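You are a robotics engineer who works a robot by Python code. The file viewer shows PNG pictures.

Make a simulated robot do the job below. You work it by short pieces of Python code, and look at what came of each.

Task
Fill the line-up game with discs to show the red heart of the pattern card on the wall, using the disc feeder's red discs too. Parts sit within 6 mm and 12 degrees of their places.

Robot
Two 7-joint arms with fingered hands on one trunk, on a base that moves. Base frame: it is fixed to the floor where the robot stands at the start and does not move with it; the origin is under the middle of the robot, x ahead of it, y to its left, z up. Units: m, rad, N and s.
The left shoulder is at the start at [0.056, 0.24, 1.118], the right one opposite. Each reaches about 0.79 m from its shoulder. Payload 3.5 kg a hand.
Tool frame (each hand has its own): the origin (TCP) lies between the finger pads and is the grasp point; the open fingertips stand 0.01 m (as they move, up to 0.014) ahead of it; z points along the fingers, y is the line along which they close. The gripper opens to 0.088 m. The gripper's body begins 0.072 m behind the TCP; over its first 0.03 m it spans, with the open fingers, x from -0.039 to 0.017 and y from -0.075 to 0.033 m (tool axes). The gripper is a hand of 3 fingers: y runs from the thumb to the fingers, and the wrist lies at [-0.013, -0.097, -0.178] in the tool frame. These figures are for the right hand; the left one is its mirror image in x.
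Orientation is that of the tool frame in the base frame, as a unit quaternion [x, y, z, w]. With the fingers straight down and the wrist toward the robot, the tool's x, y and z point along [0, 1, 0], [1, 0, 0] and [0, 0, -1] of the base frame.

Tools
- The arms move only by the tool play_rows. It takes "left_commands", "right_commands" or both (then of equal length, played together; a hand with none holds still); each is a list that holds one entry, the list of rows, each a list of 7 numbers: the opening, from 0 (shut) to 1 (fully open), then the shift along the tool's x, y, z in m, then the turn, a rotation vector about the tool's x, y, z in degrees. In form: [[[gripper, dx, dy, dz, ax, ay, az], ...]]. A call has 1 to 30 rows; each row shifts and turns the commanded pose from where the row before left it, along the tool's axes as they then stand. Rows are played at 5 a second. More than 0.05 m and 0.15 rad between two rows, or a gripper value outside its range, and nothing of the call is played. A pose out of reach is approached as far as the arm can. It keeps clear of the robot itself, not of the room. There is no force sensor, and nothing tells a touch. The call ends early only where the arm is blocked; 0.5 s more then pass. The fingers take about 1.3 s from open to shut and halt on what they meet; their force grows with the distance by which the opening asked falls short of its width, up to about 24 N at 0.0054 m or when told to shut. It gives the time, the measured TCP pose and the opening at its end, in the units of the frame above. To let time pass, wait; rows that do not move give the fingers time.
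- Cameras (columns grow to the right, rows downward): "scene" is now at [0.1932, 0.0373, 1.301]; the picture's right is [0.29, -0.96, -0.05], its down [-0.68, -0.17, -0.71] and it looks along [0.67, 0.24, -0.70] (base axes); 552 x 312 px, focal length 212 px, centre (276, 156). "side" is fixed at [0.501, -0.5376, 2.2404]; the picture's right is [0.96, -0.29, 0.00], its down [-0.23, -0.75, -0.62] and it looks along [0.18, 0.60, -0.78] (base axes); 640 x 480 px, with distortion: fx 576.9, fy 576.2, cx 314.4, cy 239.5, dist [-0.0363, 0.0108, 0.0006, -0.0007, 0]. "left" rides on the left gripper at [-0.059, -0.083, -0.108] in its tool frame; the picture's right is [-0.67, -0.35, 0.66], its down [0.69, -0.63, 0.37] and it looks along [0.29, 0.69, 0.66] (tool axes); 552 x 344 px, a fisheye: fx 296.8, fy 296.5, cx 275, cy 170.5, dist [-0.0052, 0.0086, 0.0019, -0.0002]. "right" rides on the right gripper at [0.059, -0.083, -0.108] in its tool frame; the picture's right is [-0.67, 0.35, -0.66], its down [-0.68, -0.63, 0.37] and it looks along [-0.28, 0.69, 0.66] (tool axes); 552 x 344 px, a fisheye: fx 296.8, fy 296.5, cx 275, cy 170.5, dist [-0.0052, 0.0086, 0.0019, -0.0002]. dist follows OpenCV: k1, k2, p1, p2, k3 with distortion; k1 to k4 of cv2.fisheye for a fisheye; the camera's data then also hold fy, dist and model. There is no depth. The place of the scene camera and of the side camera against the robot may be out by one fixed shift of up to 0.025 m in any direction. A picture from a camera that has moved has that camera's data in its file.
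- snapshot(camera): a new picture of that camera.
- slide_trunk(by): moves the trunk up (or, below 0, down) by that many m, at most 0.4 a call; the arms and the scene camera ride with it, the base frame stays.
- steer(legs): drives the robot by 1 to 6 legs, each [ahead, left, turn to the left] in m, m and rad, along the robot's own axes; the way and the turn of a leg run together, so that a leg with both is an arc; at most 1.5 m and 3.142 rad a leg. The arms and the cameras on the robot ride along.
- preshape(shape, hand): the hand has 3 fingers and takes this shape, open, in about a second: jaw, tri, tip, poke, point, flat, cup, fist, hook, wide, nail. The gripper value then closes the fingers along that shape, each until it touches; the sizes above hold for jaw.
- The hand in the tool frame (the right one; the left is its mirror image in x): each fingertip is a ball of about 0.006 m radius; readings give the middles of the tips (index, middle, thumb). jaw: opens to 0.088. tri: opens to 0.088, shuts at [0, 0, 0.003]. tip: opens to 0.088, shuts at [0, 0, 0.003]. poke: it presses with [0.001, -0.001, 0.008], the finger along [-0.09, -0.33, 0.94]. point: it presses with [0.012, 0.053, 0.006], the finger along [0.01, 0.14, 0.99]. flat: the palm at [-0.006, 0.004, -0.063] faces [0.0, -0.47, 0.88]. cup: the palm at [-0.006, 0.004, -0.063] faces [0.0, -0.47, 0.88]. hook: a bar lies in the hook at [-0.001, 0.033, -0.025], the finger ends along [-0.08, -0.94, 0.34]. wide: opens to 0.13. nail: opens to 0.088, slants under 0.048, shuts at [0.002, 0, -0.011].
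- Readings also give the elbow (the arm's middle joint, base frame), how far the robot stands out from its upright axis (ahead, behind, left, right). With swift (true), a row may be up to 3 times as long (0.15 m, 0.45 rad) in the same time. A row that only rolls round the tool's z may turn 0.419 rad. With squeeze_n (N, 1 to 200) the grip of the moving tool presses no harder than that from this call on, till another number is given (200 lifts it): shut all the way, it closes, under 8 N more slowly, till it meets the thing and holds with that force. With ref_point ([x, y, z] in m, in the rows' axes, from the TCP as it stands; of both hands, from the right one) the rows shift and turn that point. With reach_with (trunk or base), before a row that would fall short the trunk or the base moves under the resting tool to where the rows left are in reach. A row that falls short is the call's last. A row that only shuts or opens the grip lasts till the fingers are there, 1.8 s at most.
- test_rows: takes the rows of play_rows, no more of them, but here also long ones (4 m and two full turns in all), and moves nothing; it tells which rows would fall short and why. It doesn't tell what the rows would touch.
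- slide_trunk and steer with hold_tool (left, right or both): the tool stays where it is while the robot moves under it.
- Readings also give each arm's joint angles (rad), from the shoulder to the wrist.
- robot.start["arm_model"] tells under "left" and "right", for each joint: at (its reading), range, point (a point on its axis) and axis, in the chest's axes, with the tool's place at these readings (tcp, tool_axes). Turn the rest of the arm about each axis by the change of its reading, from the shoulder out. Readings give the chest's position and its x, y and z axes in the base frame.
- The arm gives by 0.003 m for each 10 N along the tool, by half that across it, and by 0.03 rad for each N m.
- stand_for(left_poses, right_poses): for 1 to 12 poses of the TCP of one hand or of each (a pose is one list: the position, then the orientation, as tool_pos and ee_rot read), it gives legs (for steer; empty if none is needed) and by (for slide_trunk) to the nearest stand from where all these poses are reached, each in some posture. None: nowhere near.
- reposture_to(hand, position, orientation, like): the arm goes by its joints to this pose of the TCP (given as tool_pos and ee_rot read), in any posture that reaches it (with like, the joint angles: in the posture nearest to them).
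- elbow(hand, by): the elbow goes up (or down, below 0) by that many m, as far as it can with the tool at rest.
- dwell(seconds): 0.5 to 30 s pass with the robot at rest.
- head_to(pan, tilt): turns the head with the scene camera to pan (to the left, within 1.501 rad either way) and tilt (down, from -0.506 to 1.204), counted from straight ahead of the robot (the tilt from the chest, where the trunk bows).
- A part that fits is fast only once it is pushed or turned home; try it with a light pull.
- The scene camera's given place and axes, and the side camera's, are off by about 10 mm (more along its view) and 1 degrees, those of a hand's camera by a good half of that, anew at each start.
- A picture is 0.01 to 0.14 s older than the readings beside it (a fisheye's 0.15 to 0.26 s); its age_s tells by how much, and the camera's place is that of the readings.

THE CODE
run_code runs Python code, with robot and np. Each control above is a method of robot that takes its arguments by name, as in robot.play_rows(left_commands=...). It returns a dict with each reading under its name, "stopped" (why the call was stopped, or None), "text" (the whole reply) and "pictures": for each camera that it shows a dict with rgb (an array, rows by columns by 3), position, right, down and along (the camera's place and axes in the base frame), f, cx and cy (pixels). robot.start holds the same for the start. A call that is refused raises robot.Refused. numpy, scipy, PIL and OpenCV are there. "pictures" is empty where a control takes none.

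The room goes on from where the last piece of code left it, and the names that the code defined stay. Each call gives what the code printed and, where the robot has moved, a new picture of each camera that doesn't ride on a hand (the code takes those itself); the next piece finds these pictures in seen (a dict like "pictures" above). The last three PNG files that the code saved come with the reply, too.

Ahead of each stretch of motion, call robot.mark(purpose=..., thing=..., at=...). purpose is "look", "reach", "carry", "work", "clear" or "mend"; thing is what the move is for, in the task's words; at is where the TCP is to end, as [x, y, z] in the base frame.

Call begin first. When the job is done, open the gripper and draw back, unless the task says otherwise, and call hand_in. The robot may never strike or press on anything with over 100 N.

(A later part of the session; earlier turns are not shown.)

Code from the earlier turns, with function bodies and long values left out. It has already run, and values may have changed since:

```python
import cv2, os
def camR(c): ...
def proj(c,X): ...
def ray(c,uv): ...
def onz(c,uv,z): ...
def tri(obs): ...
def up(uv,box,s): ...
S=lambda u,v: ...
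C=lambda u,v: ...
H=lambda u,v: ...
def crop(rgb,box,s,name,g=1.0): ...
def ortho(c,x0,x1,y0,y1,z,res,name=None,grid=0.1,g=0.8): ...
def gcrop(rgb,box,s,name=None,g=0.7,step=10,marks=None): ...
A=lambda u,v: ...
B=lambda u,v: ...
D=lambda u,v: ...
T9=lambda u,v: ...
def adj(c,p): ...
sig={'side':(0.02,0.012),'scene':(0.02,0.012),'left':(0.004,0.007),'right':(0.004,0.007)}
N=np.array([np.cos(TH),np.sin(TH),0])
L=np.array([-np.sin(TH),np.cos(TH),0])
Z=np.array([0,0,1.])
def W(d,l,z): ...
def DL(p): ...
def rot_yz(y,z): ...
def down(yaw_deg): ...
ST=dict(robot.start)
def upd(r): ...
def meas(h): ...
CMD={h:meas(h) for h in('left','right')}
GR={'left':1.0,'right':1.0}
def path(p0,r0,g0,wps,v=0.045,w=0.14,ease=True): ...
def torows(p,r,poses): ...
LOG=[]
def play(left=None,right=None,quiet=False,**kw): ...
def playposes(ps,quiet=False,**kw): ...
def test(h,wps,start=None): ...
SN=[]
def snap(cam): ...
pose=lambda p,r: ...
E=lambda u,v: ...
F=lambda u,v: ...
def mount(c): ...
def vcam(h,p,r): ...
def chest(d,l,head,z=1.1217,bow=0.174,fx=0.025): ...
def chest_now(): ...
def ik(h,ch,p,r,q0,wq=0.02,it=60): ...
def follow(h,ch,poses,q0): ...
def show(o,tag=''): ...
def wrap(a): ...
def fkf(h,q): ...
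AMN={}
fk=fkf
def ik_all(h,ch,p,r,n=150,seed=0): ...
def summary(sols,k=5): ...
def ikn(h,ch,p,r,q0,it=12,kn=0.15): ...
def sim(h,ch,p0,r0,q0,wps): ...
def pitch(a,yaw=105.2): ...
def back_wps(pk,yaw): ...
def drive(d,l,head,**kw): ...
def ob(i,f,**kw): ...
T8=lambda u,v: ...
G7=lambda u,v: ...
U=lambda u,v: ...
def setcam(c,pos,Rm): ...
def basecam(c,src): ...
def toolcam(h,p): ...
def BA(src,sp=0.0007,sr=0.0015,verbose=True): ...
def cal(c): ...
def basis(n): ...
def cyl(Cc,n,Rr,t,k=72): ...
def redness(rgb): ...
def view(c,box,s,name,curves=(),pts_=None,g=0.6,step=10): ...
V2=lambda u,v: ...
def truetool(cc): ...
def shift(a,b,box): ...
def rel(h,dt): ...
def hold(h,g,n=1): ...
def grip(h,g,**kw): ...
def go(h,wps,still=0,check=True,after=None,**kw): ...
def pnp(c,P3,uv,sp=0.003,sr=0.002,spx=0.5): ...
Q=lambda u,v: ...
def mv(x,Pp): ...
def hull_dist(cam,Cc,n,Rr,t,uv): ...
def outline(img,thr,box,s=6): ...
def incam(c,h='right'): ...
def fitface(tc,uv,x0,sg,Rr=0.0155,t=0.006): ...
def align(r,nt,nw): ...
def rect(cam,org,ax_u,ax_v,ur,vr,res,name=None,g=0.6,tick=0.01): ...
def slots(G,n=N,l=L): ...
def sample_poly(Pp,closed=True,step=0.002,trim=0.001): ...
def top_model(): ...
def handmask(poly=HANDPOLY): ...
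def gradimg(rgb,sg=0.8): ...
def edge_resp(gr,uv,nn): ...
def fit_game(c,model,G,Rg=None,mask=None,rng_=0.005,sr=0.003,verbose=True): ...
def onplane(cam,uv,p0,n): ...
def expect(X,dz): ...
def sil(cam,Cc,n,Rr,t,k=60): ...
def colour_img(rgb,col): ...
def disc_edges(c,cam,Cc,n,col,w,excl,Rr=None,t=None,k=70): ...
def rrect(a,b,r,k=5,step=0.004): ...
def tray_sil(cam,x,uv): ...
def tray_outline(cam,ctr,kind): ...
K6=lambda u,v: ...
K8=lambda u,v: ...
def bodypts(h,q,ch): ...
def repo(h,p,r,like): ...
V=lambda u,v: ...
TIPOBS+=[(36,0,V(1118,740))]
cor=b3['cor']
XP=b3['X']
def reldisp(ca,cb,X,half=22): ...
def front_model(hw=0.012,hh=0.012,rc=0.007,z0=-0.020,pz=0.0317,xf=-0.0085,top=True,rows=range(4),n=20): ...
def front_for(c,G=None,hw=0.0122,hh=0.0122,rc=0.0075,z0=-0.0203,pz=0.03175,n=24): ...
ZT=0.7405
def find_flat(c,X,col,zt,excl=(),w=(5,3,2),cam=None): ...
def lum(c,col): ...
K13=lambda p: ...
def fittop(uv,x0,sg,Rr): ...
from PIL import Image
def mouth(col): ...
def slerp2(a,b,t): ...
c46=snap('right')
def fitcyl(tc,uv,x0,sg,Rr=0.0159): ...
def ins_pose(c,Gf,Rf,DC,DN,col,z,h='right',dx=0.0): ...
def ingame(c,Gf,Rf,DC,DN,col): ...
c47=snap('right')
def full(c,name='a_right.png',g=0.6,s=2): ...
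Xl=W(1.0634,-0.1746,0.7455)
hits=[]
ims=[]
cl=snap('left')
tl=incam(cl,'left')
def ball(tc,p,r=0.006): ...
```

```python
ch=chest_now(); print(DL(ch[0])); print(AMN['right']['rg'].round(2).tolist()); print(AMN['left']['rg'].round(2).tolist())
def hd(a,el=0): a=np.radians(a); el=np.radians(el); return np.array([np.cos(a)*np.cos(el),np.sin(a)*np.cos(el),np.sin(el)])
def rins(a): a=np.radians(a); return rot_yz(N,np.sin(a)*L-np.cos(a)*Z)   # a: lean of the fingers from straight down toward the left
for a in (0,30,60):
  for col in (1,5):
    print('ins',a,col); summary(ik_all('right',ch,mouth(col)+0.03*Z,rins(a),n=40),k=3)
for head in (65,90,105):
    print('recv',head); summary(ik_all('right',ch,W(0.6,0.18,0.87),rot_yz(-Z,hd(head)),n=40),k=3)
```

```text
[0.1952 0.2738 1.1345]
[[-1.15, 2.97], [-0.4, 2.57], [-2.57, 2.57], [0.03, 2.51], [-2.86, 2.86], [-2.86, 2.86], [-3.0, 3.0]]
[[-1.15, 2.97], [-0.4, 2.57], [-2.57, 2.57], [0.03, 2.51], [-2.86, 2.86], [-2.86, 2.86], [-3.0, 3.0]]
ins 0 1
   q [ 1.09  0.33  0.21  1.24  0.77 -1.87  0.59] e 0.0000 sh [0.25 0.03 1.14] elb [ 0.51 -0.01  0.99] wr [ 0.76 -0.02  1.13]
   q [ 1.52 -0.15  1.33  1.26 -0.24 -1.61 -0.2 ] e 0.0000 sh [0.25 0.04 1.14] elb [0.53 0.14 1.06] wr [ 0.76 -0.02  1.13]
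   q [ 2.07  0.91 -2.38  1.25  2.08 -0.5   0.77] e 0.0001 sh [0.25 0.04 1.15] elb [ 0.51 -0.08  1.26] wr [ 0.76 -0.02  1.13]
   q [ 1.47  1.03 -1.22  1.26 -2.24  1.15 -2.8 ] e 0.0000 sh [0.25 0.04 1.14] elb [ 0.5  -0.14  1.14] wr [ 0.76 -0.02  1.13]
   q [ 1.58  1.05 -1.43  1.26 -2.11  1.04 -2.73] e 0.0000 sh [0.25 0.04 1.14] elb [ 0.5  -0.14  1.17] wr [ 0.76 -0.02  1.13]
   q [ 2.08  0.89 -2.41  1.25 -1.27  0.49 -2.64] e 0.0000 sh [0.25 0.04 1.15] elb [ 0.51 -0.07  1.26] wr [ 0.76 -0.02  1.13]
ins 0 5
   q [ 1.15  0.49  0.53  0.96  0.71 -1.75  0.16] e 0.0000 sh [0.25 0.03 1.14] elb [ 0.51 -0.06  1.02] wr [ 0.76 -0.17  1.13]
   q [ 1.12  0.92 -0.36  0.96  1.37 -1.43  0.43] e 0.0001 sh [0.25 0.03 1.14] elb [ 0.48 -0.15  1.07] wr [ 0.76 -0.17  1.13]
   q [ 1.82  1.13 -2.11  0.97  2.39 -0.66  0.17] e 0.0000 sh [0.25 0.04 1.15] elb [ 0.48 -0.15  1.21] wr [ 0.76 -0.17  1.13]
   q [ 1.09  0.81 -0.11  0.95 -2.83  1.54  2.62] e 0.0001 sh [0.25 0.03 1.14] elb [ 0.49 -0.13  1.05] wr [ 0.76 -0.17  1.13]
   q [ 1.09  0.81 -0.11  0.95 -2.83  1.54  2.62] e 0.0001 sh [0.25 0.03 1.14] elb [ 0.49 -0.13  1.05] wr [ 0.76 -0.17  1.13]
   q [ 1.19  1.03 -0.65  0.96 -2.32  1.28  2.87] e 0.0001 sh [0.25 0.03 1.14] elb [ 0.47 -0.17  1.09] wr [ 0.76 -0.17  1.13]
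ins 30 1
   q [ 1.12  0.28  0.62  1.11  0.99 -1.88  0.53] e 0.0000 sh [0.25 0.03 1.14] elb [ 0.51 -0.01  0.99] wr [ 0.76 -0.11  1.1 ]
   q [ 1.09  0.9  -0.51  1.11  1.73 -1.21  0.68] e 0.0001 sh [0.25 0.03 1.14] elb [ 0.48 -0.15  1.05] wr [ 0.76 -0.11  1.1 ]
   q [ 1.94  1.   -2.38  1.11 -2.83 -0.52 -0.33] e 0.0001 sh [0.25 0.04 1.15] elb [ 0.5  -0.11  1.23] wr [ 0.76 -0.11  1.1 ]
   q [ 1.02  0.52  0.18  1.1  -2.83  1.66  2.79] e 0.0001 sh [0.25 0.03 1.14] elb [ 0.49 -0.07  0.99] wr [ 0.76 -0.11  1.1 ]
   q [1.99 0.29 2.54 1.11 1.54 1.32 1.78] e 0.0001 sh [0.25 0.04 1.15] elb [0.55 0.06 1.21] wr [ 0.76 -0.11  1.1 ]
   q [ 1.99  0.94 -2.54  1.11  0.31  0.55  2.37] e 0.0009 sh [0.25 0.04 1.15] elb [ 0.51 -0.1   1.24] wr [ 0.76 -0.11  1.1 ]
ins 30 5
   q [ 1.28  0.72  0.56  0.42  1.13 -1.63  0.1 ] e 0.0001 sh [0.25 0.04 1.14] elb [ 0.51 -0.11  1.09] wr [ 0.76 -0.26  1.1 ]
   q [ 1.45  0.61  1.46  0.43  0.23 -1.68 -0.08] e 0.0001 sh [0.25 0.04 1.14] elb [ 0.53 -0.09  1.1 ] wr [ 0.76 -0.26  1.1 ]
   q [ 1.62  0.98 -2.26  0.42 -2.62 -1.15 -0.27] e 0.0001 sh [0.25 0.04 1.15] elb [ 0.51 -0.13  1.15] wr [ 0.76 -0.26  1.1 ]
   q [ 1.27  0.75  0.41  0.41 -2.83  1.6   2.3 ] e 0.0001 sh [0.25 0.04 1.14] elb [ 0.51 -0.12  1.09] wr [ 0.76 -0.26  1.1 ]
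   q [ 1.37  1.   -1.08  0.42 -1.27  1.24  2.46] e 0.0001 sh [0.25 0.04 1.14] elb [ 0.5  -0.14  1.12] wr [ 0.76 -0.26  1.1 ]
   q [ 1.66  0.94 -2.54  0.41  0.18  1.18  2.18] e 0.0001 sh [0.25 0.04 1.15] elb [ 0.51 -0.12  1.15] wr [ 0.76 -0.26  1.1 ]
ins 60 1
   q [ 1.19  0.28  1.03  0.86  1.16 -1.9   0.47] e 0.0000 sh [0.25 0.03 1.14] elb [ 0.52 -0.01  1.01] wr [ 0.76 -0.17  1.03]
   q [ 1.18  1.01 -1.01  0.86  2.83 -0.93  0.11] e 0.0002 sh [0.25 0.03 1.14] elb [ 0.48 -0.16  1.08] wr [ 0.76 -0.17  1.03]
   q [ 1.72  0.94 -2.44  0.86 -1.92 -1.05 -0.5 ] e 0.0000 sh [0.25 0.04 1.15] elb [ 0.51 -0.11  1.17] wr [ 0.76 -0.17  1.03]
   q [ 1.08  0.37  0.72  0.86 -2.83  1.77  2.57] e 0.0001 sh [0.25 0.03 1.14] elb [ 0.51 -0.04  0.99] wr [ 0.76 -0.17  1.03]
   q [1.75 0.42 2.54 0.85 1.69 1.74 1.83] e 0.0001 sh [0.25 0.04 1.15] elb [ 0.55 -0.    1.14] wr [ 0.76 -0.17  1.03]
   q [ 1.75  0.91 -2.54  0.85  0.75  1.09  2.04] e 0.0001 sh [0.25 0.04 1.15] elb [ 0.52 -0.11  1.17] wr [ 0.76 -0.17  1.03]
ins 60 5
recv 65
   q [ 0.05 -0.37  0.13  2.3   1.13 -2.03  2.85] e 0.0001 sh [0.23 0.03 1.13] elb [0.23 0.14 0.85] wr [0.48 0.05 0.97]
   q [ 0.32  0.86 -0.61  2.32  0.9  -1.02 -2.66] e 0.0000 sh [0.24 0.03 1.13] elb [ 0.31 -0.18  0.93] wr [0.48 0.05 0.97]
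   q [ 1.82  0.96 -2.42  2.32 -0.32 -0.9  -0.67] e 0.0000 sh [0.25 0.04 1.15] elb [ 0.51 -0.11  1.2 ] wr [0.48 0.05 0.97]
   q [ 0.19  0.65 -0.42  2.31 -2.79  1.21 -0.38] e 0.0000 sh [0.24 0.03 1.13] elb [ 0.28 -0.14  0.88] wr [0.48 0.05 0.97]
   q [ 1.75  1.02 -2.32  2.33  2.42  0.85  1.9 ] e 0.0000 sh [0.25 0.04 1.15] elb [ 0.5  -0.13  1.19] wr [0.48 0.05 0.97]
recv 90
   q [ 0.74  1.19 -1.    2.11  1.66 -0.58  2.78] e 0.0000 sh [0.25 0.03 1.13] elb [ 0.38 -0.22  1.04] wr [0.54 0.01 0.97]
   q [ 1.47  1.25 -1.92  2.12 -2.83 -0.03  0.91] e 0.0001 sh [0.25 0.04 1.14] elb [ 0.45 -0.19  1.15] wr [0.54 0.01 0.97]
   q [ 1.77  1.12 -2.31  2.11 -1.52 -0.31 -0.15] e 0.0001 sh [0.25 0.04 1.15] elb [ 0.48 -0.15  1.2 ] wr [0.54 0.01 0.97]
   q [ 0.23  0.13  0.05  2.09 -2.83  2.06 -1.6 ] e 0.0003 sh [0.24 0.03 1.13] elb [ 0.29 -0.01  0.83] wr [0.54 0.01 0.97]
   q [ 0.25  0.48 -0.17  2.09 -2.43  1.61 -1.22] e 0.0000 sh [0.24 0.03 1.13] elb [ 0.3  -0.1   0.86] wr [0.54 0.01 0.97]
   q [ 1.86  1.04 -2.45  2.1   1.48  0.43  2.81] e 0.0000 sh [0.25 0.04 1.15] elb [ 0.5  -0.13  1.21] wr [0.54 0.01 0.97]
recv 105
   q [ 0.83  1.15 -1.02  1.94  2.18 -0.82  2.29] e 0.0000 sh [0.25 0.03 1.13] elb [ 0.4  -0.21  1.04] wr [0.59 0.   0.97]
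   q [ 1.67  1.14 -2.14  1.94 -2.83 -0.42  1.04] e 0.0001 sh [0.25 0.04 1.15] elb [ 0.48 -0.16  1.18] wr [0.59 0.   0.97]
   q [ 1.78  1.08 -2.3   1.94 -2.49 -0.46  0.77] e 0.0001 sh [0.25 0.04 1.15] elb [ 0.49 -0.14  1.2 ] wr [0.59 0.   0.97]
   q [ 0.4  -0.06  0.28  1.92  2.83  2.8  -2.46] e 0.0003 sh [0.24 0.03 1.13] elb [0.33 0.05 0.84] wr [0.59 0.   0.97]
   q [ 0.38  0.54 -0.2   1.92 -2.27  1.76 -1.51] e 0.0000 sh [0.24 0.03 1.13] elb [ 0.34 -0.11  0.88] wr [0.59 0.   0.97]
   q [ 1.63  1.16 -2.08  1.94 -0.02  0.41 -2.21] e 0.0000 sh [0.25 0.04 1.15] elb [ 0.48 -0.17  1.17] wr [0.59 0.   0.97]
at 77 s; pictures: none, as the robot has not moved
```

```python
HS=np.array([[0,0.02,0.002,0.008],[0,-0.02,0.002,0.008],[0,0.032,-0.02,0.012],[0,0.036,-0.045,0.016],[0,0.025,-0.07,0.02],[0,-0.028,-0.02,0.011],[0,-0.034,-0.045,0.016],[-0.005,-0.04,-0.07,0.024],[-0.01,-0.005,-0.088,0.03],[-0.011,-0.04,-0.095,0.034],[-0.012,-0.062,-0.125,0.045],[-0.013,-0.097,-0.178,0.052],[0.062,-0.09,-0.116,0.026]])
OBX={'bottle':((0.68,0.77),(-0.005,0.09),(0.74,1.015)),'tower':((0.545,0.66),(-0.15,-0.045),(0.74,0.868)),'game':((0.845,0.867),(-0.19,0.025),(0.74,0.925)),'gamebase':((0.80,0.905),(-0.19,0.025),(0.74,0.775)),
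 'ramp':((0.70,0.79),(0.19,0.6),(0.74,0.895)),'bin':((0.68,0.78),(0.13,0.28),(0.74,0.778)),'lever':((0.645,0.72),(0.29,0.37),(0.74,0.79)),'shelf':((0.995,1.25),(-0.23,1.0),(0.875,0.90)),'side':((0.995,1.25),(-0.235,-0.21),(0.74,1.2)),'canvas':((0.87,1.0),(0.24,0.76),(0.74,1.2)),'counter':((0.83,0.885),(0.07,0.16),(0.74,0.79)),'table':((0.46,1.3),(-0.24,1.3),(0.70,0.7405))}
def spheres(h,p,r,q=None,ch=None):
    S_=HS.copy()
    if h=='left': S_[:,0]*=-1
    P_=np.array([DL(x) for x in p+r.apply(S_[:,:3])]); rad=S_[:,3]
    if q is not None:
        t,Rm,pp,ax=fk(h,q); e_,w_=DL(ch[0]+ch[1].apply(pp[3])),DL(ch[0]+ch[1].apply(pp[5])); P_=np.vstack([P_,[w_+(e_-w_)*s for s in(0.25,0.5,0.75,1)]]); rad=np.r_[rad,[0.045,0.048,0.05,0.055]]
    return P_,rad
def clear(P_,rad,skip=()):
    o={}
    for k,b in OBX.items():
        if k in skip: continue
        b=np.array(b); dd=np.linalg.norm(np.maximum(0,np.maximum(b[:,0]-P_,P_-b[:,1])),axis=1)-rad; o[k]=(dd.min(),dd.argmin())
    return o
def check(h,wps,p0=None,r0=None,q0=None,ch=None,other=None,lim=0.05,every=0):
    p0=CMD[h][0] if p0 is None else p0; r0=CMD[h][1] if r0 is None else r0; q=np.array(ST[h+'_joint angles']) if q0 is None else np.array(q0); ch=ch or chest_now(); best={}; em=0; qs=[]
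    ps=path(p0,r0,1,wps)
    for i,(p,r,g) in enumerate(ps):
        q,e,pp=ikn(h,ch,p,r,q); em=max(em,e); qs.append(q); P_,rad=spheres(h,p,r,q,ch); o=clear(P_,rad)
        if other is not None: dd=np.linalg.norm(P_[:,None]-other[0][None],axis=2)-rad[:,None]-other[1][None]; o['other']=(dd.min(),np.unravel_index(dd.argmin(),dd.shape))
        for k,v in o.items():
            if k not in best or v[0]<best[k][0]: best[k]=(v[0],v[1],i)
        if every and i%every==0: print('   ',i,DL(p).round(3),q.round(2))
    print(h,'rows',len(ps),'ikerr %.4f'%em,'end q',q.round(2),'min|j6| %.2f'%np.abs(np.array(qs)[:,5]).min(),{k:(round(v[0]*1000),np.array(v[1]).tolist(),v[2]) for k,v in best.items() if v[0]<lim})
    return q
HO=W(0.60,0.20,0.85); rG=down(0); rR=rot_yz(-Z,hd(90))
ql=check('left',[(W(0.52,0.43,0.86),down(5),0.5),(W(0.612,0.194,0.785),rG,0.45),(W(0.612,0.194,0.75),rG,0.45),(HO,rG,0)],every=3)
oth=spheres('left',HO,rG,ql,ch)
qr=ikn('right',ch,HO-0.05*hd(90),rR,[0.8,1.15,-1.0,2.1,1.8,-0.6,2.6],it=40)[0]; print(qr.round(2))
qr2=check('right',[(HO-0.008*hd(90),rR,0.2)],HO-0.05*hd(90),rR,qr,other=oth)
def togame(col,lean,rR=rR,g=0.0,z=0.036):
    rI=rins(lean); m=mouth(col); l=DL(m)[1]
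    return [(HO-0.045*hd(90)+0.003*Z,rR,g),(W(0.595,0.04,0.91),slerp2(rR,rI,0.3),g),(W(0.67,min(-0.075,l*0.6-0.03),0.975),slerp2(rR,rI,0.65),g),(W(0.80,min(-0.055,l),0.975),slerp2(rR,rI,0.95),g),(m+z*Z,rI,g)]
for col,lean in((5,15),(3,15),(1,15),(1,30)):
    print(col,lean); check('right',togame(col,lean),HO-0.008*hd(90),rR,qr2,every=3 if col==5 else 0)
```

```text
0 [0.461 0.69  0.98 ] [-0.41  1.    0.92  2.49  1.78 -1.98  1.34]
    3 [0.484 0.571 0.92 ] [-0.27  1.22  0.29  2.49  1.32 -1.75  1.57]
    6 [0.514 0.451 0.868] [ 0.36  0.9  -0.55  2.49  1.11 -2.1   1.72]
    9 [0.556 0.328 0.836] [ 0.62  0.49 -0.85  2.31  0.96 -2.21  1.76]
    12 [0.605 0.211 0.807] [ 0.86  0.22 -0.99  1.84  0.8  -1.97  1.7 ]
    15 [0.61  0.195 0.763] [ 0.86  0.2  -1.08  1.69  0.69 -1.77  1.65]
left rows 18 ikerr 0.1296 end q [ 0.89  0.16 -0.92  1.89  0.92 -2.15  1.74] min|j6| 1.71 {'ramp': (38, 3, 14), 'bin': (22, 3, 14), 'table': (0, 0, 14)}
[ 0.67  1.26 -1.02  2.1   1.78 -0.5   2.55]
right rows 1 ikerr 0.0000 end q [ 0.78  1.15 -1.1   2.08  1.56 -0.51  2.81] min|j6| 0.51 {'bottle': (27, 12, 0), 'other': (10, [1, 5], 0)}
5 15
    0 [0.588 0.153 0.854] [ 0.74  1.28 -1.09  2.11  1.79 -0.47  2.54]
    3 [0.591 0.077 0.889] [ 0.75  1.51 -0.98  2.11  2.08 -0.69  2.09]
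    6 [ 0.605 -0.007  0.931] [ 0.73  1.69 -0.83  2.01  2.29 -0.91  1.66]
    9 [ 0.652 -0.107  0.971] [ 0.75  1.69 -0.69  1.7   2.38 -1.19  1.24]
    12 [ 0.718 -0.145  0.975] [ 0.86  1.48 -0.61  1.45  2.15 -1.31  0.95]
    15 [ 0.815 -0.157  0.973] [ 1.08  1.17 -0.57  1.06  1.88 -1.33  0.52]
right rows 17 ikerr 0.0000 end q [ 1.2   1.01 -0.56  0.77  1.8  -1.3   0.3 ] min|j6| 0.47 {'bottle': (32, 12, 2), 'tower': (21, 4, 4), 'game': (26, 0, 16)}
3 15
right rows 17 ikerr 0.0000 end q [ 1.18  1.02 -0.66  1.05  1.71 -1.24  0.58] min|j6| 0.47 {'bottle': (32, 12, 2), 'tower': (20, 4, 4), 'game': (26, 0, 16)}
1 15
right rows 17 ikerr 0.0000 end q [ 1.21  0.97 -0.75  1.2   1.59 -1.24  0.83] min|j6| 0.47 {'bottle': (30, 7, 16), 'tower': (20, 4, 4), 'game': (26, 0, 16)}
1 30
right rows 16 ikerr 0.0000 end q [ 1.11  0.93 -0.56  1.11  1.76 -1.19  0.69] min|j6| 0.47 {'bottle': (36, 12, 1), 'tower': (18, 4, 4), 'game': (26, 0, 15)}
at 77 s; pictures: none, as the robot has not moved
```

```python
def both(left=None,right=None,still=0,check=True,**kw):
    ps={h:path(*CMD[h],GR[h],w) for h,w in(('left',left),('right',right)) if w}
    n=max(len(v) for v in ps.values())+still
    for h in ps: ps[h]=ps[h]+[ps[h][-1]]*(n-len(ps[h]))
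    if check:
        ii=np.linspace(0,n-1,min(n,30)).astype(int)
        t=robot.test_rows(**{h+'_commands':[torows(*CMD[h],[ps[h][i] for i in ii])] for h in ps})
        if 'every row is in reach' not in t['text'] or 'short' in t['text']: print('NOT PLAYED:',t['text']); return None
    return playposes(ps,**kw)
wl=[(W(0.53,0.62,0.90),down(22),0.45),(W(0.535,0.41,0.83),down(0),0.45)]
wr=[(W(0.78,-0.15,0.965),CMD['right'][1],0.2),(W(0.72,-0.15,0.99),pitch(60),0.3)]
check('left',wl,every=2); check('right',wr)
print(test('left',wl)['text']); print(test('right',wr)['text'])
```

```text
0 [0.481 0.706 0.972] [-0.34  1.    0.84  2.49  1.72 -1.98  1.3 ]
    2 [0.523 0.65  0.919] [-0.18  1.02  0.42  2.49  1.42 -1.83  1.29]
    4 [0.532 0.58  0.88 ] [-0.04  1.    0.06  2.49  1.2  -1.78  1.33]
    6 [0.534 0.497 0.849] [ 0.16  0.87 -0.31  2.49  1.03 -1.86  1.37]
    8 [0.535 0.41  0.83 ] [ 0.33  0.67 -0.6   2.47  0.91 -1.97  1.4 ]
left rows 9 ikerr 0.0279 end q [ 0.33  0.67 -0.6   2.47  0.91 -1.97  1.4 ] min|j6| 1.78 {}
right rows 5 ikerr 0.0000 end q [ 0.82  1.78 -1.    1.7  -0.14  0.61  0.13] min|j6| 0.61 {'game': (21, 1, 0)}
left hand would fall short: row 8, 9 (row 8: joint 1, 2 at its end (1 is at the shoulder); short by 0.026 m and 0.035 rad; another posture of the arm reaches the last pose; with reach_with the robot looks for a place from which the rows are in reach)
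left fingertips at the last pose, as now bent (base frame): [[0.438, 0.536, 0.839], [0.406, 0.543, 0.869], [0.378, 0.536, 0.84]]
every row is in reach
right fingertips at the last pose, as now bent (base frame): [[0.723, 0.044, 0.991], [0.705, 0.033, 1.016], [0.726, 0.033, 0.994]]
at 77 s; pictures: scene, side
```

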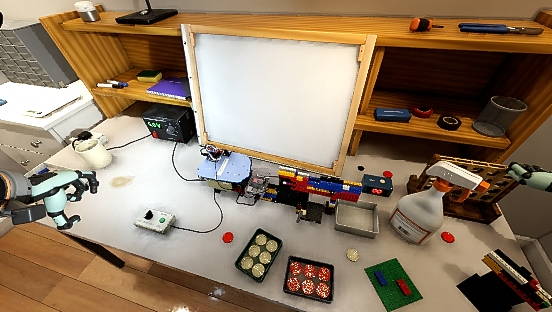

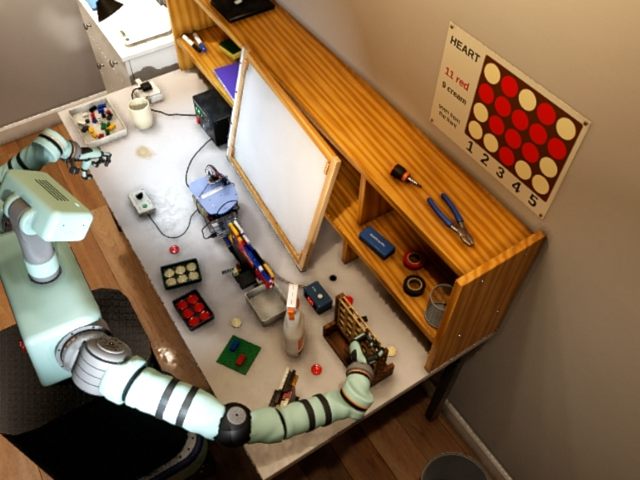

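```python
for nm,chx in(('now',chest_now()),('right 0.1',chest(0.17,0.17,0,z=1.1345,bow=0.158,fx=0.018)),('up 0.1',chest(0.17,0.274,0,z=1.2345,bow=0.158,fx=0.018))):
    print('==',nm)
    for tag,p,r in(('creamtray -35',W(0.546,0.437,0.76),down(-35)),('creamtray 37',W(0.546,0.437,0.76),down(37)),('redtray -30',W(0.52,0.3,0.76),down(-30)),('HO',HO,down(0))):
        print(tag); s=ik_all('left',chx,p,r,n=40); s=sorted([o for o in s if o[0][5]<0],key=lambda o:o[2][3][2])
        for i in sorted(set(np.linspace(0,len(s)-1,3).astype(int))) if s else []: show(s[i],'  ')
```

```text
== now
creamtray -35
   q [ 0.04  0.06  0.    2.18  1.16 -1.94 -0.07] e 0.0000 sh [0.23 0.51 1.13] elb [0.23 0.53 0.83] wr [0.49 0.52 0.94]
   q [ 0.11 -0.37  0.29  2.18  1.05 -2.21 -0.35] e 0.0001 sh [0.24 0.51 1.13] elb [0.24 0.41 0.85] wr [0.49 0.52 0.94]
   q [ 1.78  0.96 -2.49  2.2  -0.23 -0.65  2.28] e 0.0000 sh [0.26 0.5  1.15] elb [0.51 0.66 1.19] wr [0.49 0.52 0.94]
creamtray 37
   q [-0.09 -0.13 -0.33  2.24  0.02 -1.78  1.05] e 0.0000 sh [0.23 0.51 1.13] elb [0.19 0.47 0.83] wr [0.45 0.41 0.94]
   q [-0.16 -0.37 -0.23  2.23 -0.14 -1.58  0.74] e 0.0003 sh [0.23 0.51 1.13] elb [0.18 0.4  0.86] wr [0.45 0.41 0.94]
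   q [ 1.07  0.9  -1.58  2.28  1.02 -2.06  2.83] e 0.0000 sh [0.25 0.51 1.14] elb [0.47 0.69 1.02] wr [0.45 0.41 0.94]
redtray -30
   q [ 0.05  0.02 -0.49  2.17  0.67 -1.74  0.27] e 0.0000 sh [0.23 0.51 1.13] elb [0.23 0.5  0.83] wr [0.46 0.38 0.94]
   q [-0.11 -0.35 -0.33  2.16  0.54 -1.77 -0.14] e 0.0000 sh [0.23 0.51 1.13] elb [0.19 0.4  0.85] wr [0.46 0.38 0.94]
   q [ 1.79  0.52 -2.28  2.19  0.36 -1.04  2.39] e 0.0000 sh [0.26 0.5  1.15] elb [0.56 0.53 1.16] wr [0.46 0.38 0.94]
HO
   q [ 0.54 -0.22 -0.62  1.87  0.44 -2.11  1.16] e 0.0000 sh [0.24 0.51 1.13] elb [0.35 0.42 0.87] wr [0.51 0.24 1.03]
   q [ 0.85  0.12 -0.88  1.89  0.88 -2.17  1.69] e 0.0000 sh [0.25 0.51 1.13] elb [0.45 0.49 0.91] wr [0.51 0.24 1.03]
   q [ 2.29  0.16 -2.21  1.89  1.14 -0.87  2.6 ] e 0.0000 sh [0.25 0.5  1.16] elb [0.51 0.39 1.27] wr [0.51 0.24 1.03]
== right 0.1
creamtray -35
   q [ 0.19 -0.1   0.53  2.09  1.43 -2.37 -0.26] e 0.0000 sh [0.23 0.41 1.13] elb [0.26 0.39 0.83] wr [0.49 0.52 0.94]
   q [ 0.03  0.37  0.17  2.08  1.45 -1.82 -0.17] e 0.0000 sh [0.23 0.41 1.13] elb [0.22 0.52 0.85] wr [0.49 0.52 0.94]
   q [ 1.47  1.43 -2.17  2.1  -0.11 -0.19  1.54] e 0.0000 sh [0.25 0.4  1.14] elb [0.4  0.66 1.17] wr [0.49 0.52 0.94]
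creamtray 37
   q [-0.07 -0.14  0.07  2.28  0.26 -1.69  0.7 ] e 0.0001 sh [0.22 0.41 1.13] elb [0.19 0.37 0.83] wr [0.45 0.41 0.94]
   q [ 0.08  0.74 -0.43  2.29  0.62 -1.84  1.69] e 0.0000 sh [0.23 0.41 1.13] elb [0.24 0.6  0.9 ] wr [0.45 0.41 0.94]
   q [ 1.63  1.07 -2.36  2.3   0.68 -1.46  2.97] e 0.0008 sh [0.25 0.4  1.15] elb [0.49 0.59 1.16] wr [0.45 0.41 0.94]
redtray -30
   q [-0.04 -0.06 -0.09  2.25  0.95 -1.89 -0.05] e 0.0000 sh [0.22 0.41 1.13] elb [0.19 0.39 0.83] wr [0.46 0.38 0.94]
   q [-0.04 -0.37  0.07  2.25  0.87 -2.02 -0.3 ] e 0.0001 sh [0.22 0.41 1.13] elb [0.2  0.3  0.85] wr [0.46 0.38 0.94]
   q [ 1.71  0.89 -2.38  2.27  0.05 -0.86  2.23] e 0.0000 sh [0.25 0.4  1.15] elb [0.52 0.54 1.17] wr [0.46 0.38 0.94]
HO
   q [ 0.5   0.08 -0.53  2.11  0.75 -2.18  1.2 ] e 0.0000 sh [0.23 0.41 1.13] elb [0.35 0.4  0.85] wr [0.51 0.24 1.03]
   q [ 0.55  0.16 -0.58  2.12  0.81 -2.18  1.3 ] e 0.0000 sh [0.24 0.41 1.13] elb [0.37 0.42 0.86] wr [0.51 0.24 1.03]
   q [ 2.19  0.47 -2.3   2.13  0.86 -0.95  2.65] e 0.0000 sh [0.25 0.4  1.16] elb [0.52 0.38 1.28] wr [0.51 0.24 1.03]
== up 0.1
creamtray -35
   q [ 0.02 -0.19  0.18  1.86  0.92 -1.67 -0.61] e 0.0000 sh [0.23 0.51 1.23] elb [0.21 0.46 0.93] wr [0.49 0.52 0.94]
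   q [ 0.07 -0.37  0.36  1.87  0.85 -1.76 -0.76] e 0.0001 sh [0.23 0.51 1.23] elb [0.23 0.41 0.94] wr [0.49 0.52 0.94]
   q [ 1.49  0.8  -2.41  1.88 -0.39 -0.65  2.39] e 0.0000 sh [0.25 0.51 1.24] elb [0.51 0.64 1.2 ] wr [0.49 0.52 0.94]
creamtray 37
   q [-0.07  0.03 -0.38  1.92 -0.07 -1.45  1.2 ] e 0.0000 sh [0.22 0.51 1.23] elb [0.18 0.51 0.93] wr [0.45 0.41 0.94]
   q [ 0.28  0.56 -0.88  1.94  0.34 -1.76  1.98] e 0.0000 sh [0.23 0.51 1.23] elb [0.29 0.65 0.97] wr [0.45 0.41 0.94]
   q [ 1.56  0.43 -2.42  1.94  0.88 -1.47 -2.97] e 0.0009 sh [0.25 0.51 1.25] elb [0.54 0.53 1.18] wr [0.45 0.41 0.94]
redtray -30
   q [-0.01 -0.01 -0.45  1.85  0.53 -1.3  -0.05] e 0.0001 sh [0.22 0.51 1.23] elb [0.2  0.5  0.93] wr [0.46 0.38 0.94]
   q [-0.14 -0.37 -0.19  1.84  0.45 -1.36 -0.47] e 0.0007 sh [0.22 0.51 1.23] elb [0.17 0.4  0.95] wr [0.46 0.38 0.94]
   q [ 1.56  0.37 -2.34  1.87  0.17 -0.96  2.44] e 0.0000 sh [0.25 0.51 1.25] elb [0.54 0.52 1.18] wr [0.46 0.38 0.94]
HO
   q [ 0.45 -0.12 -0.69  1.66  0.26 -1.68  1.08] e 0.0000 sh [0.23 0.51 1.23] elb [0.33 0.45 0.95] wr [0.51 0.24 1.03]
   q [ 0.66  0.08 -0.91  1.67  0.49 -1.74  1.4 ] e 0.0001 sh [0.24 0.51 1.23] elb [0.39 0.49 0.97] wr [0.51 0.24 1.03]
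   q [ 1.88  0.13 -2.16  1.68  0.99 -1.06  2.54] e 0.0000 sh [0.25 0.5  1.25] elb [0.54 0.41 1.25] wr [0.51 0.24 1.03]
at 77 s; pictures: none, as the robot has not moved
```

```python
robot.mark(purpose='clear',thing='line-up game',at=[float(a) for a in CMD['right'][0]+0.08*Z])
r=upd(robot.slide_trunk(by=0.08)); print(r['stopped'],ST['chest position'],ST['chest axes'])
for h in CMD: CMD[h]=meas(h); print(h,DL(CMD[h][0]),ST[h+'_joint angles'])
ch=chest_now()
wl=[(W(0.53,0.62,0.93),down(22),0.45),(W(0.535,0.41,0.83),down(0),0.45)]
check('left',wl,every=2)
print(test('left',wl)['text'])
print(test('left',wl+[(W(0.612,0.194,0.785),rG,0.45),(W(0.612,0.194,0.75),rG,0.45),(HO,rG,0),(W(0.546,0.437,0.80),down(-35),0.4),(W(0.546,0.437,0.752),down(-35),0.4)])['text'])
```

```text
None [0.093, 0.3104, 1.2135] [[0.9633, 0.2579, -0.075], [-0.2586, 0.966, -0.0003], [0.0724, 0.0197, 0.9972]]
left [0.457  0.7262 1.0832] [-0.89, 1.293, 1.105, 2.445, 1.665, -1.529, 1.286]
right [ 0.8577 -0.1525  1.0152] [0.983, 0.977, -0.866, 0.578, -0.599, 1.171, -0.304]
    0 [0.476 0.712 1.05 ] [-0.76  1.33  0.86  2.43  1.52 -1.47  1.3 ]
    2 [0.511 0.673 0.987] [-0.49  1.45  0.36  2.4   1.22 -1.3   1.39]
    4 [0.53  0.623 0.932] [-0.09  1.43 -0.2   2.39  0.98 -1.28  1.49]
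    6 [0.533 0.562 0.889] [ 0.07  1.19 -0.45  2.37  0.84 -1.39  1.42]
    8 [0.534 0.488 0.854] [ 0.19  0.95 -0.65  2.31  0.72 -1.48  1.36]
    10 [0.535 0.41  0.83 ] [ 0.29  0.73 -0.81  2.21  0.63 -1.54  1.31]
left rows 11 ikerr 0.0000 end q [ 0.29  0.73 -0.81  2.21  0.63 -1.54  1.31] min|j6| 1.25 {}
every row is in reach
left fingertips at the last pose, as now bent (base frame): [[0.437, 0.537, 0.839], [0.404, 0.545, 0.869], [0.377, 0.537, 0.84]]
every row is in reach
left fingertips at the last pose, as now bent (base frame): [[0.435, 0.549, 0.761], [0.412, 0.574, 0.791], [0.386, 0.583, 0.762]]
at 79 s; pictures: scene, side
```

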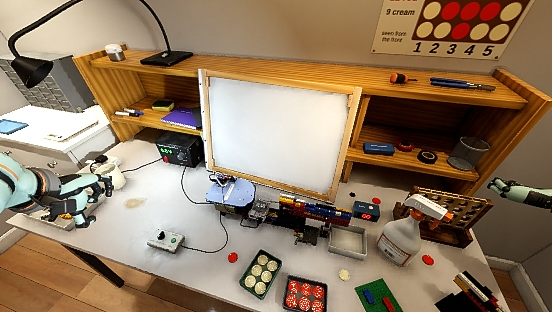

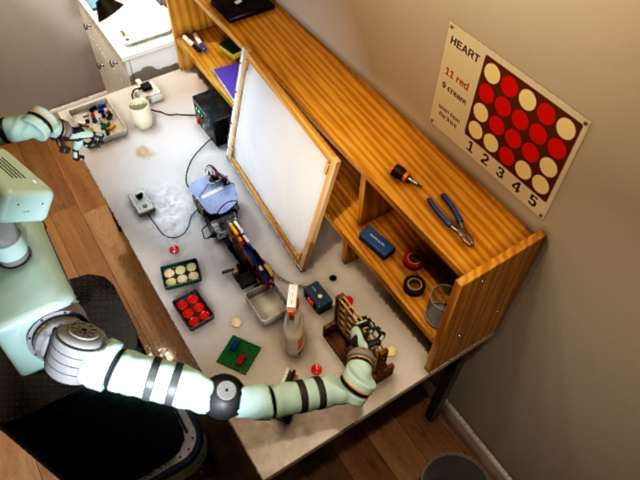

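```python
ch=chest_now()
qr=ikn('right',ch,HO-0.05*hd(90),rR,[0.8,1.15,-1.0,2.1,1.8,-0.6,2.6],it=40)[0]; print(qr.round(2))
qr2=check('right',[(HO-0.008*hd(90),rR,0.2)],HO-0.05*hd(90),rR,qr)
for col,lean in((5,0),(5,15),(4,10),(3,15),(1,30)):
    print(col,lean); check('right',togame(col,lean),HO-0.008*hd(90),rR,qr2,every=3 if (col,lean)==(5,0) else 0)
def rows_to(h,p,r): return torows(*CMD[h],[(p,r,0.2)])
for col,lean in((5,0),(5,15),(4,10)):
    print(robot.stand_for(right_poses=[list(map(float,mouth(col)+0.02*Z))+list(map(float,rins(lean).as_quat()))])['text'][:300])
```

```text
[ 0.54  1.03 -1.05  1.79  1.95 -0.54  2.21]
right rows 1 ikerr 0.0000 end q [ 0.65  0.95 -1.16  1.77  1.79 -0.47  2.38] min|j6| 0.47 {'bottle': (27, 12, 0)}
5 0
    0 [0.588 0.153 0.854] [ 0.58  1.05 -1.09  1.8   1.95 -0.51  2.21]
    3 [0.591 0.081 0.886] [ 0.64  1.24 -1.03  1.85  2.01 -0.77  2.02]
    6 [0.601 0.006 0.925] [ 0.7   1.41 -0.96  1.84  2.05 -0.98  1.78]
    9 [ 0.641 -0.092  0.966] [ 0.76  1.46 -0.86  1.64  2.1  -1.21  1.39]
    12 [ 0.697 -0.138  0.975] [ 0.84  1.35 -0.8   1.44  1.9  -1.27  1.07]
    15 [ 0.78  -0.156  0.975] [ 0.97  1.13 -0.77  1.16  1.63 -1.2   0.66]
right rows 18 ikerr 0.0000 end q [ 1.15  0.84 -0.75  0.61  1.53 -1.05  0.19] min|j6| 0.51 {'bottle': (26, 12, 3), 'tower': (24, 4, 4), 'game': (26, 0, 17)}
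5 15
right rows 17 ikerr 0.0081 end q [ 1.2   0.76 -0.52  0.31  1.75 -1.14 -0.08] min|j6| 0.51 {'bottle': (32, 12, 2), 'tower': (21, 4, 4), 'game': (26, 0, 16)}
4 10
right rows 17 ikerr 0.0000 end q [ 1.12  0.81 -0.67  0.64  1.63 -1.08  0.21] min|j6| 0.52 {'bottle': (31, 12, 2), 'tower': (21, 4, 4), 'game': (26, 0, 16)}
3 15
right rows 17 ikerr 0.0000 end q [ 1.1   0.8  -0.66  0.73  1.65 -1.08  0.31] min|j6| 0.51 {'bottle': (32, 12, 2), 'tower': (20, 4, 4), 'game': (26, 0, 16)}
1 30
right rows 16 ikerr 0.0000 end q [ 1.03  0.72 -0.53  0.79  1.71 -1.07  0.39] min|j6| 0.51 {'bottle': (36, 12, 1), 'tower': (18, 4, 4), 'game': (26, 0, 15)}
legs: [[0.075, 0.0, 0.0]]
by: -0.1
legs: [[0.075, -0.075, 0.0]]
by: -0.1
legs: [[0.075, 0.0, 0.0]]
by: -0.1
at 79 s; pictures: scene, side
```

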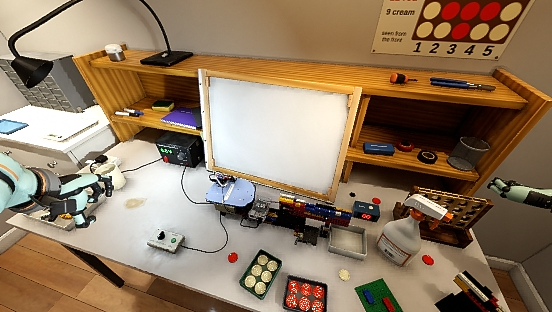

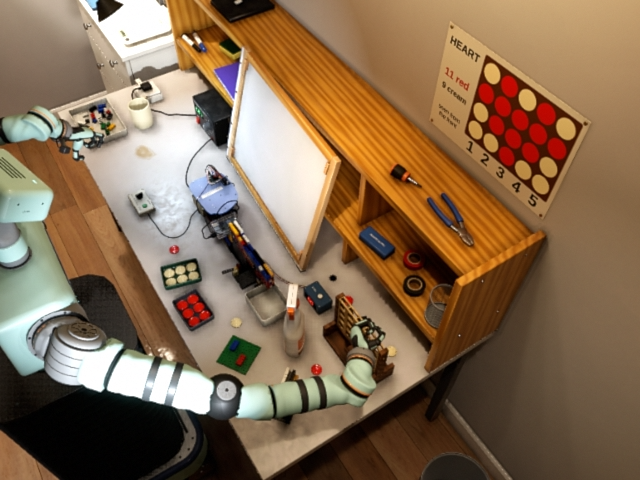

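```python
robot.mark(purpose='reach',thing='cream disc',at=[float(a) for a in W(0.535,0.41,0.83)])
drive(0.19,0.18,0)
for h in('left','right'):
    r=upd(robot.preshape(shape='tip',hand=h)); GR[h]=1.0; print(h,ST[h+'_fingertips'])
ch=chest_now(); print(DL(ch[0]))
for h in CMD: CMD[h]=meas(h); print(h,DL(CMD[h][0]),ST[h+'_joint angles'])
cl1=snap('left'); full(cl1,'a_left.png',g=0.9)
wl=[(W(0.52,0.54,0.93),down(22),0.6),(W(0.535,0.41,0.83),down(0),0.45)]
check('left',wl,every=2); print(test('left',wl)['text'])
qr=ikn('right',ch,HO-0.05*hd(90),rR,[0.8,1.15,-1.0,2.1,1.8,-0.6,2.6],it=40)[0]; print(qr.round(2))
qr2=check('right',[(HO-0.008*hd(90),rR,0.2)],HO-0.05*hd(90),rR,qr)
for col,lean in((5,15),(1,15)):
    print(col,lean); check('right',togame(col,lean),HO-0.008*hd(90),rR,qr2,every=3 if col==5 else 0)
```

```text
leg [ 0.012 -0.094  0.005] None now [0.1887 0.1775 0.    ] 0.09797312999298191
left [[0.0002, 0.0474, 0.0027], [0.0077, -0.0029, -0.04], [-0.0012, -0.0505, 0.0007]]
right [[0.0014, 0.0473, 0.0031], [-0.0077, -0.0029, -0.0402], [0.0008, -0.0477, 0.002]]
[0.1832 0.1809 1.2144]
left [0.4651 0.634  1.0826] [-0.89, 1.286, 1.103, 2.449, 1.662, -1.529, 1.285]
right [ 0.8728 -0.2425  1.0155] [0.983, 0.979, -0.866, 0.581, -0.597, 1.171, -0.304]
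    0 [0.481 0.617 1.044] [-0.76  1.31  0.84  2.45  1.49 -1.46  1.28]
    2 [0.509 0.573 0.971] [-0.5   1.37  0.32  2.43  1.16 -1.31  1.34]
    4 [0.524 0.518 0.908] [-0.18  1.29 -0.18  2.39  0.9  -1.26  1.33]
    6 [0.534 0.448 0.853] [ 0.01  1.07 -0.48  2.31  0.74 -1.26  1.16]
left rows 8 ikerr 0.0000 end q [ 0.07  0.97 -0.59  2.25  0.68 -1.25  1.08] min|j6| 1.25 {}
every row is in reach
left fingertips at the last pose, as now bent (base frame): [[0.459, 0.538, 0.827], [0.407, 0.546, 0.869], [0.36, 0.538, 0.828]]
[ 0.63  0.85 -1.17  1.84  1.35 -0.48  2.8 ]
right rows 1 ikerr 0.0000 end q [ 0.61  0.7  -1.09  1.78  1.28 -0.6   2.89] min|j6| 0.60 {'bottle': (27, 12, 0)}
5 15
    0 [0.588 0.153 0.854] [ 0.55  0.81 -1.04  1.85  1.38 -0.61  2.77]
    3 [0.591 0.077 0.889] [ 0.62  1.06 -1.    1.97  1.54 -0.76  2.46]
    6 [ 0.605 -0.007  0.931] [ 0.69  1.31 -0.95  2.01  1.73 -0.88  2.07]
    9 [ 0.652 -0.107  0.971] [ 0.74  1.43 -0.84  1.83  1.94 -1.02  1.53]
    12 [ 0.718 -0.145  0.975] [ 0.82  1.3  -0.8   1.6   1.81 -1.09  1.17]
    15 [ 0.815 -0.157  0.973] [ 0.97  1.04 -0.78  1.21  1.65 -1.07  0.71]
right rows 17 ikerr 0.0000 end q [ 1.05  0.88 -0.76  0.93  1.63 -1.03  0.47] min|j6| 0.61 {'bottle': (32, 12, 2), 'tower': (21, 4, 4), 'game': (26, 0, 16)}
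1 15
right rows 17 ikerr 0.0000 end q [ 1.15  0.75 -0.95  1.12  1.37 -1.03  0.96] min|j6| 0.60 {'bottle': (30, 7, 16), 'tower': (20, 4, 4), 'game': (26, 0, 16)}
at 83 s; pictures: scene, side, a_left.png
```

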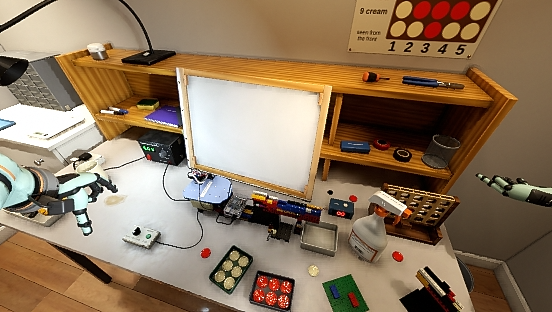

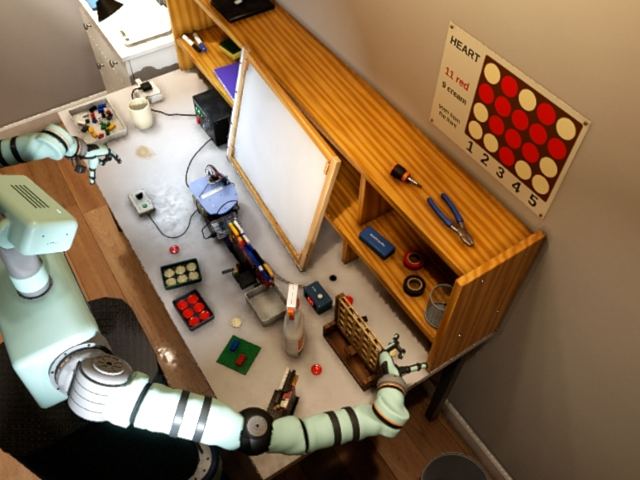

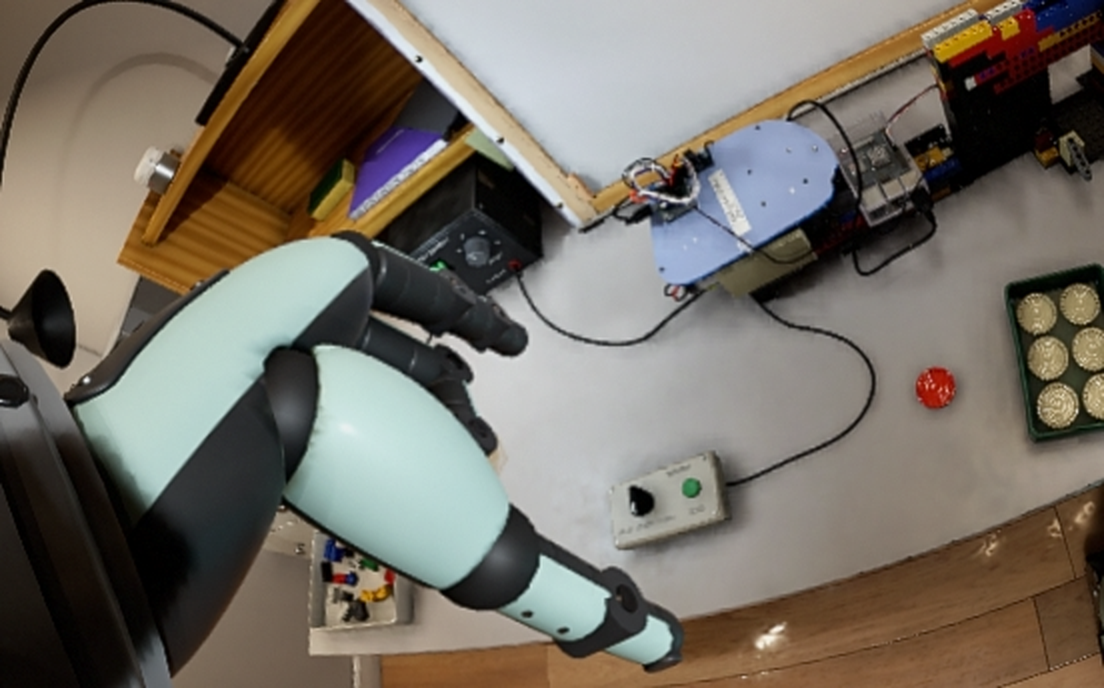

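```python
robot.mark(purpose='reach',thing='cream disc',at=[float(a) for a in W(0.612,0.194,0.75)])
go('left',[(W(0.52,0.54,0.93),down(25),0.6),(W(0.535,0.42,0.83),down(15),0.45)],still=1,check=False)
cl2=snap('left'); full(cl2,'a_left.png',g=0.8)
go('left',[(W(0.585,0.27,0.815),down(15),0.45),(W(0.612,0.194,0.778),down(15),0.45)],still=2)
cl3=snap('left'); full(cl3,'a_left2.png',g=0.8); print(cl2['tips'],cl3['tips'])
```

```text
left n 9 t 85.6 dlz [0.5376 0.4218 0.8265] err mm [ 2.6  1.8 -3.5] deg [0.07 0.09 0.05] open 0.0374 j [ 0.09  0.95 -0.64  2.27  0.59 -1.44  1.44]
left n 8 t 87.5 dlz [0.614  0.195  0.7766] err mm [ 2.   1.  -1.4] deg [0.07 0.09 0.05] open 0.0374 j [ 0.48  0.23 -0.92  1.66  0.39 -1.66  1.58]
[[-0.0007  0.0249  0.0037]
 [ 0.0077 -0.0029 -0.04  ]
 [ 0.0002 -0.0259  0.0032]] [[-0.0007  0.0249  0.0037]
 [ 0.0077 -0.0029 -0.04  ]
 [ 0.0002 -0.0259  0.0032]]
at 87 s; pictures: scene, side, a_left.png, a_left2.png
```

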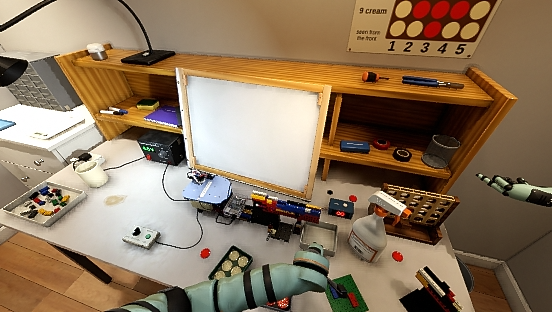

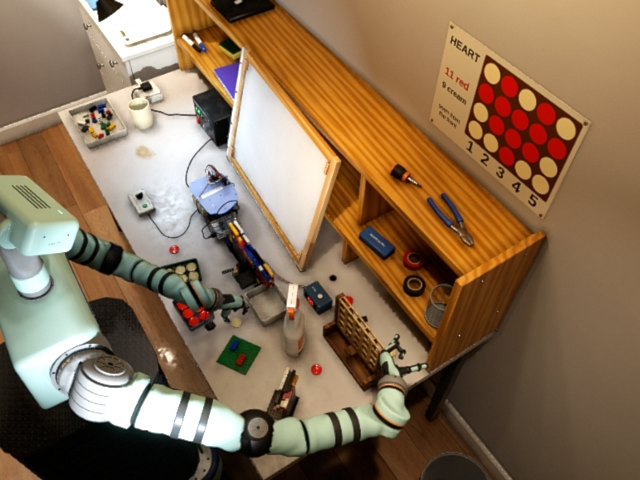

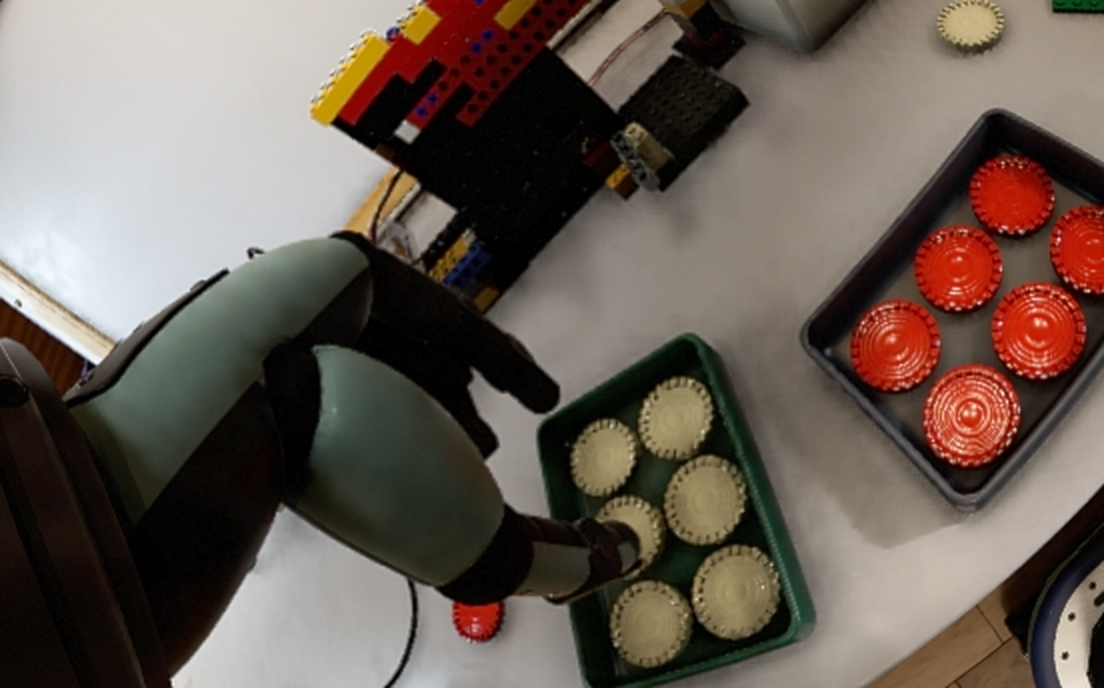

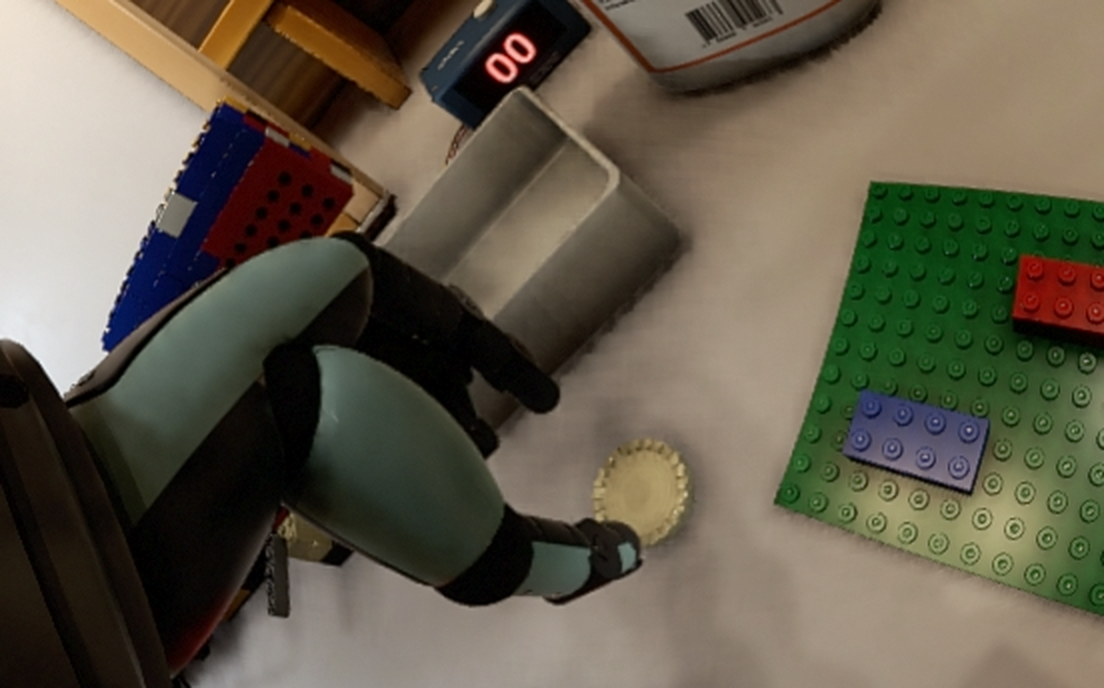

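```python
gcrop(cl3['rgb'],(380,80,552,320),5,'a_1.png',g=0.6)
gcrop(cl3['rgb'],(230,160,360,310),7,'a_2.png',g=0.4)
gcrop(cl1['rgb'],(220,130,380,344),5,'a_3.png',g=0.5)
print(cl['id'],cl1['id'],cl2['id'],cl3['id'],cl1['tips'],TIPOBS, sig)
```

```text
54 55 56 57 [[-0.0001  0.0489  0.0021]
 [ 0.0077 -0.0029 -0.04  ]
 [-0.0001 -0.0499  0.0011]] [(7, 0, (268.4, 188.1)), (7, 1, (285.8, 204.5)), (6, 0, (287.0, 154.8)), (6, 1, (302.8, 170.3)), (9, 0, (266.66666666666663, 190.66666666666666)), (9, 1, (283.16666666666663, 207.0)), (36, 0, (279.0, 184.5))] {'side': (0.02, 0.012), 'scene': (0.02, 0.012), 'left': (0.004, 0.007), 'right': (0.004, 0.007)}
at 87 s; pictures: a_1.png, a_2.png, a_3.png
```

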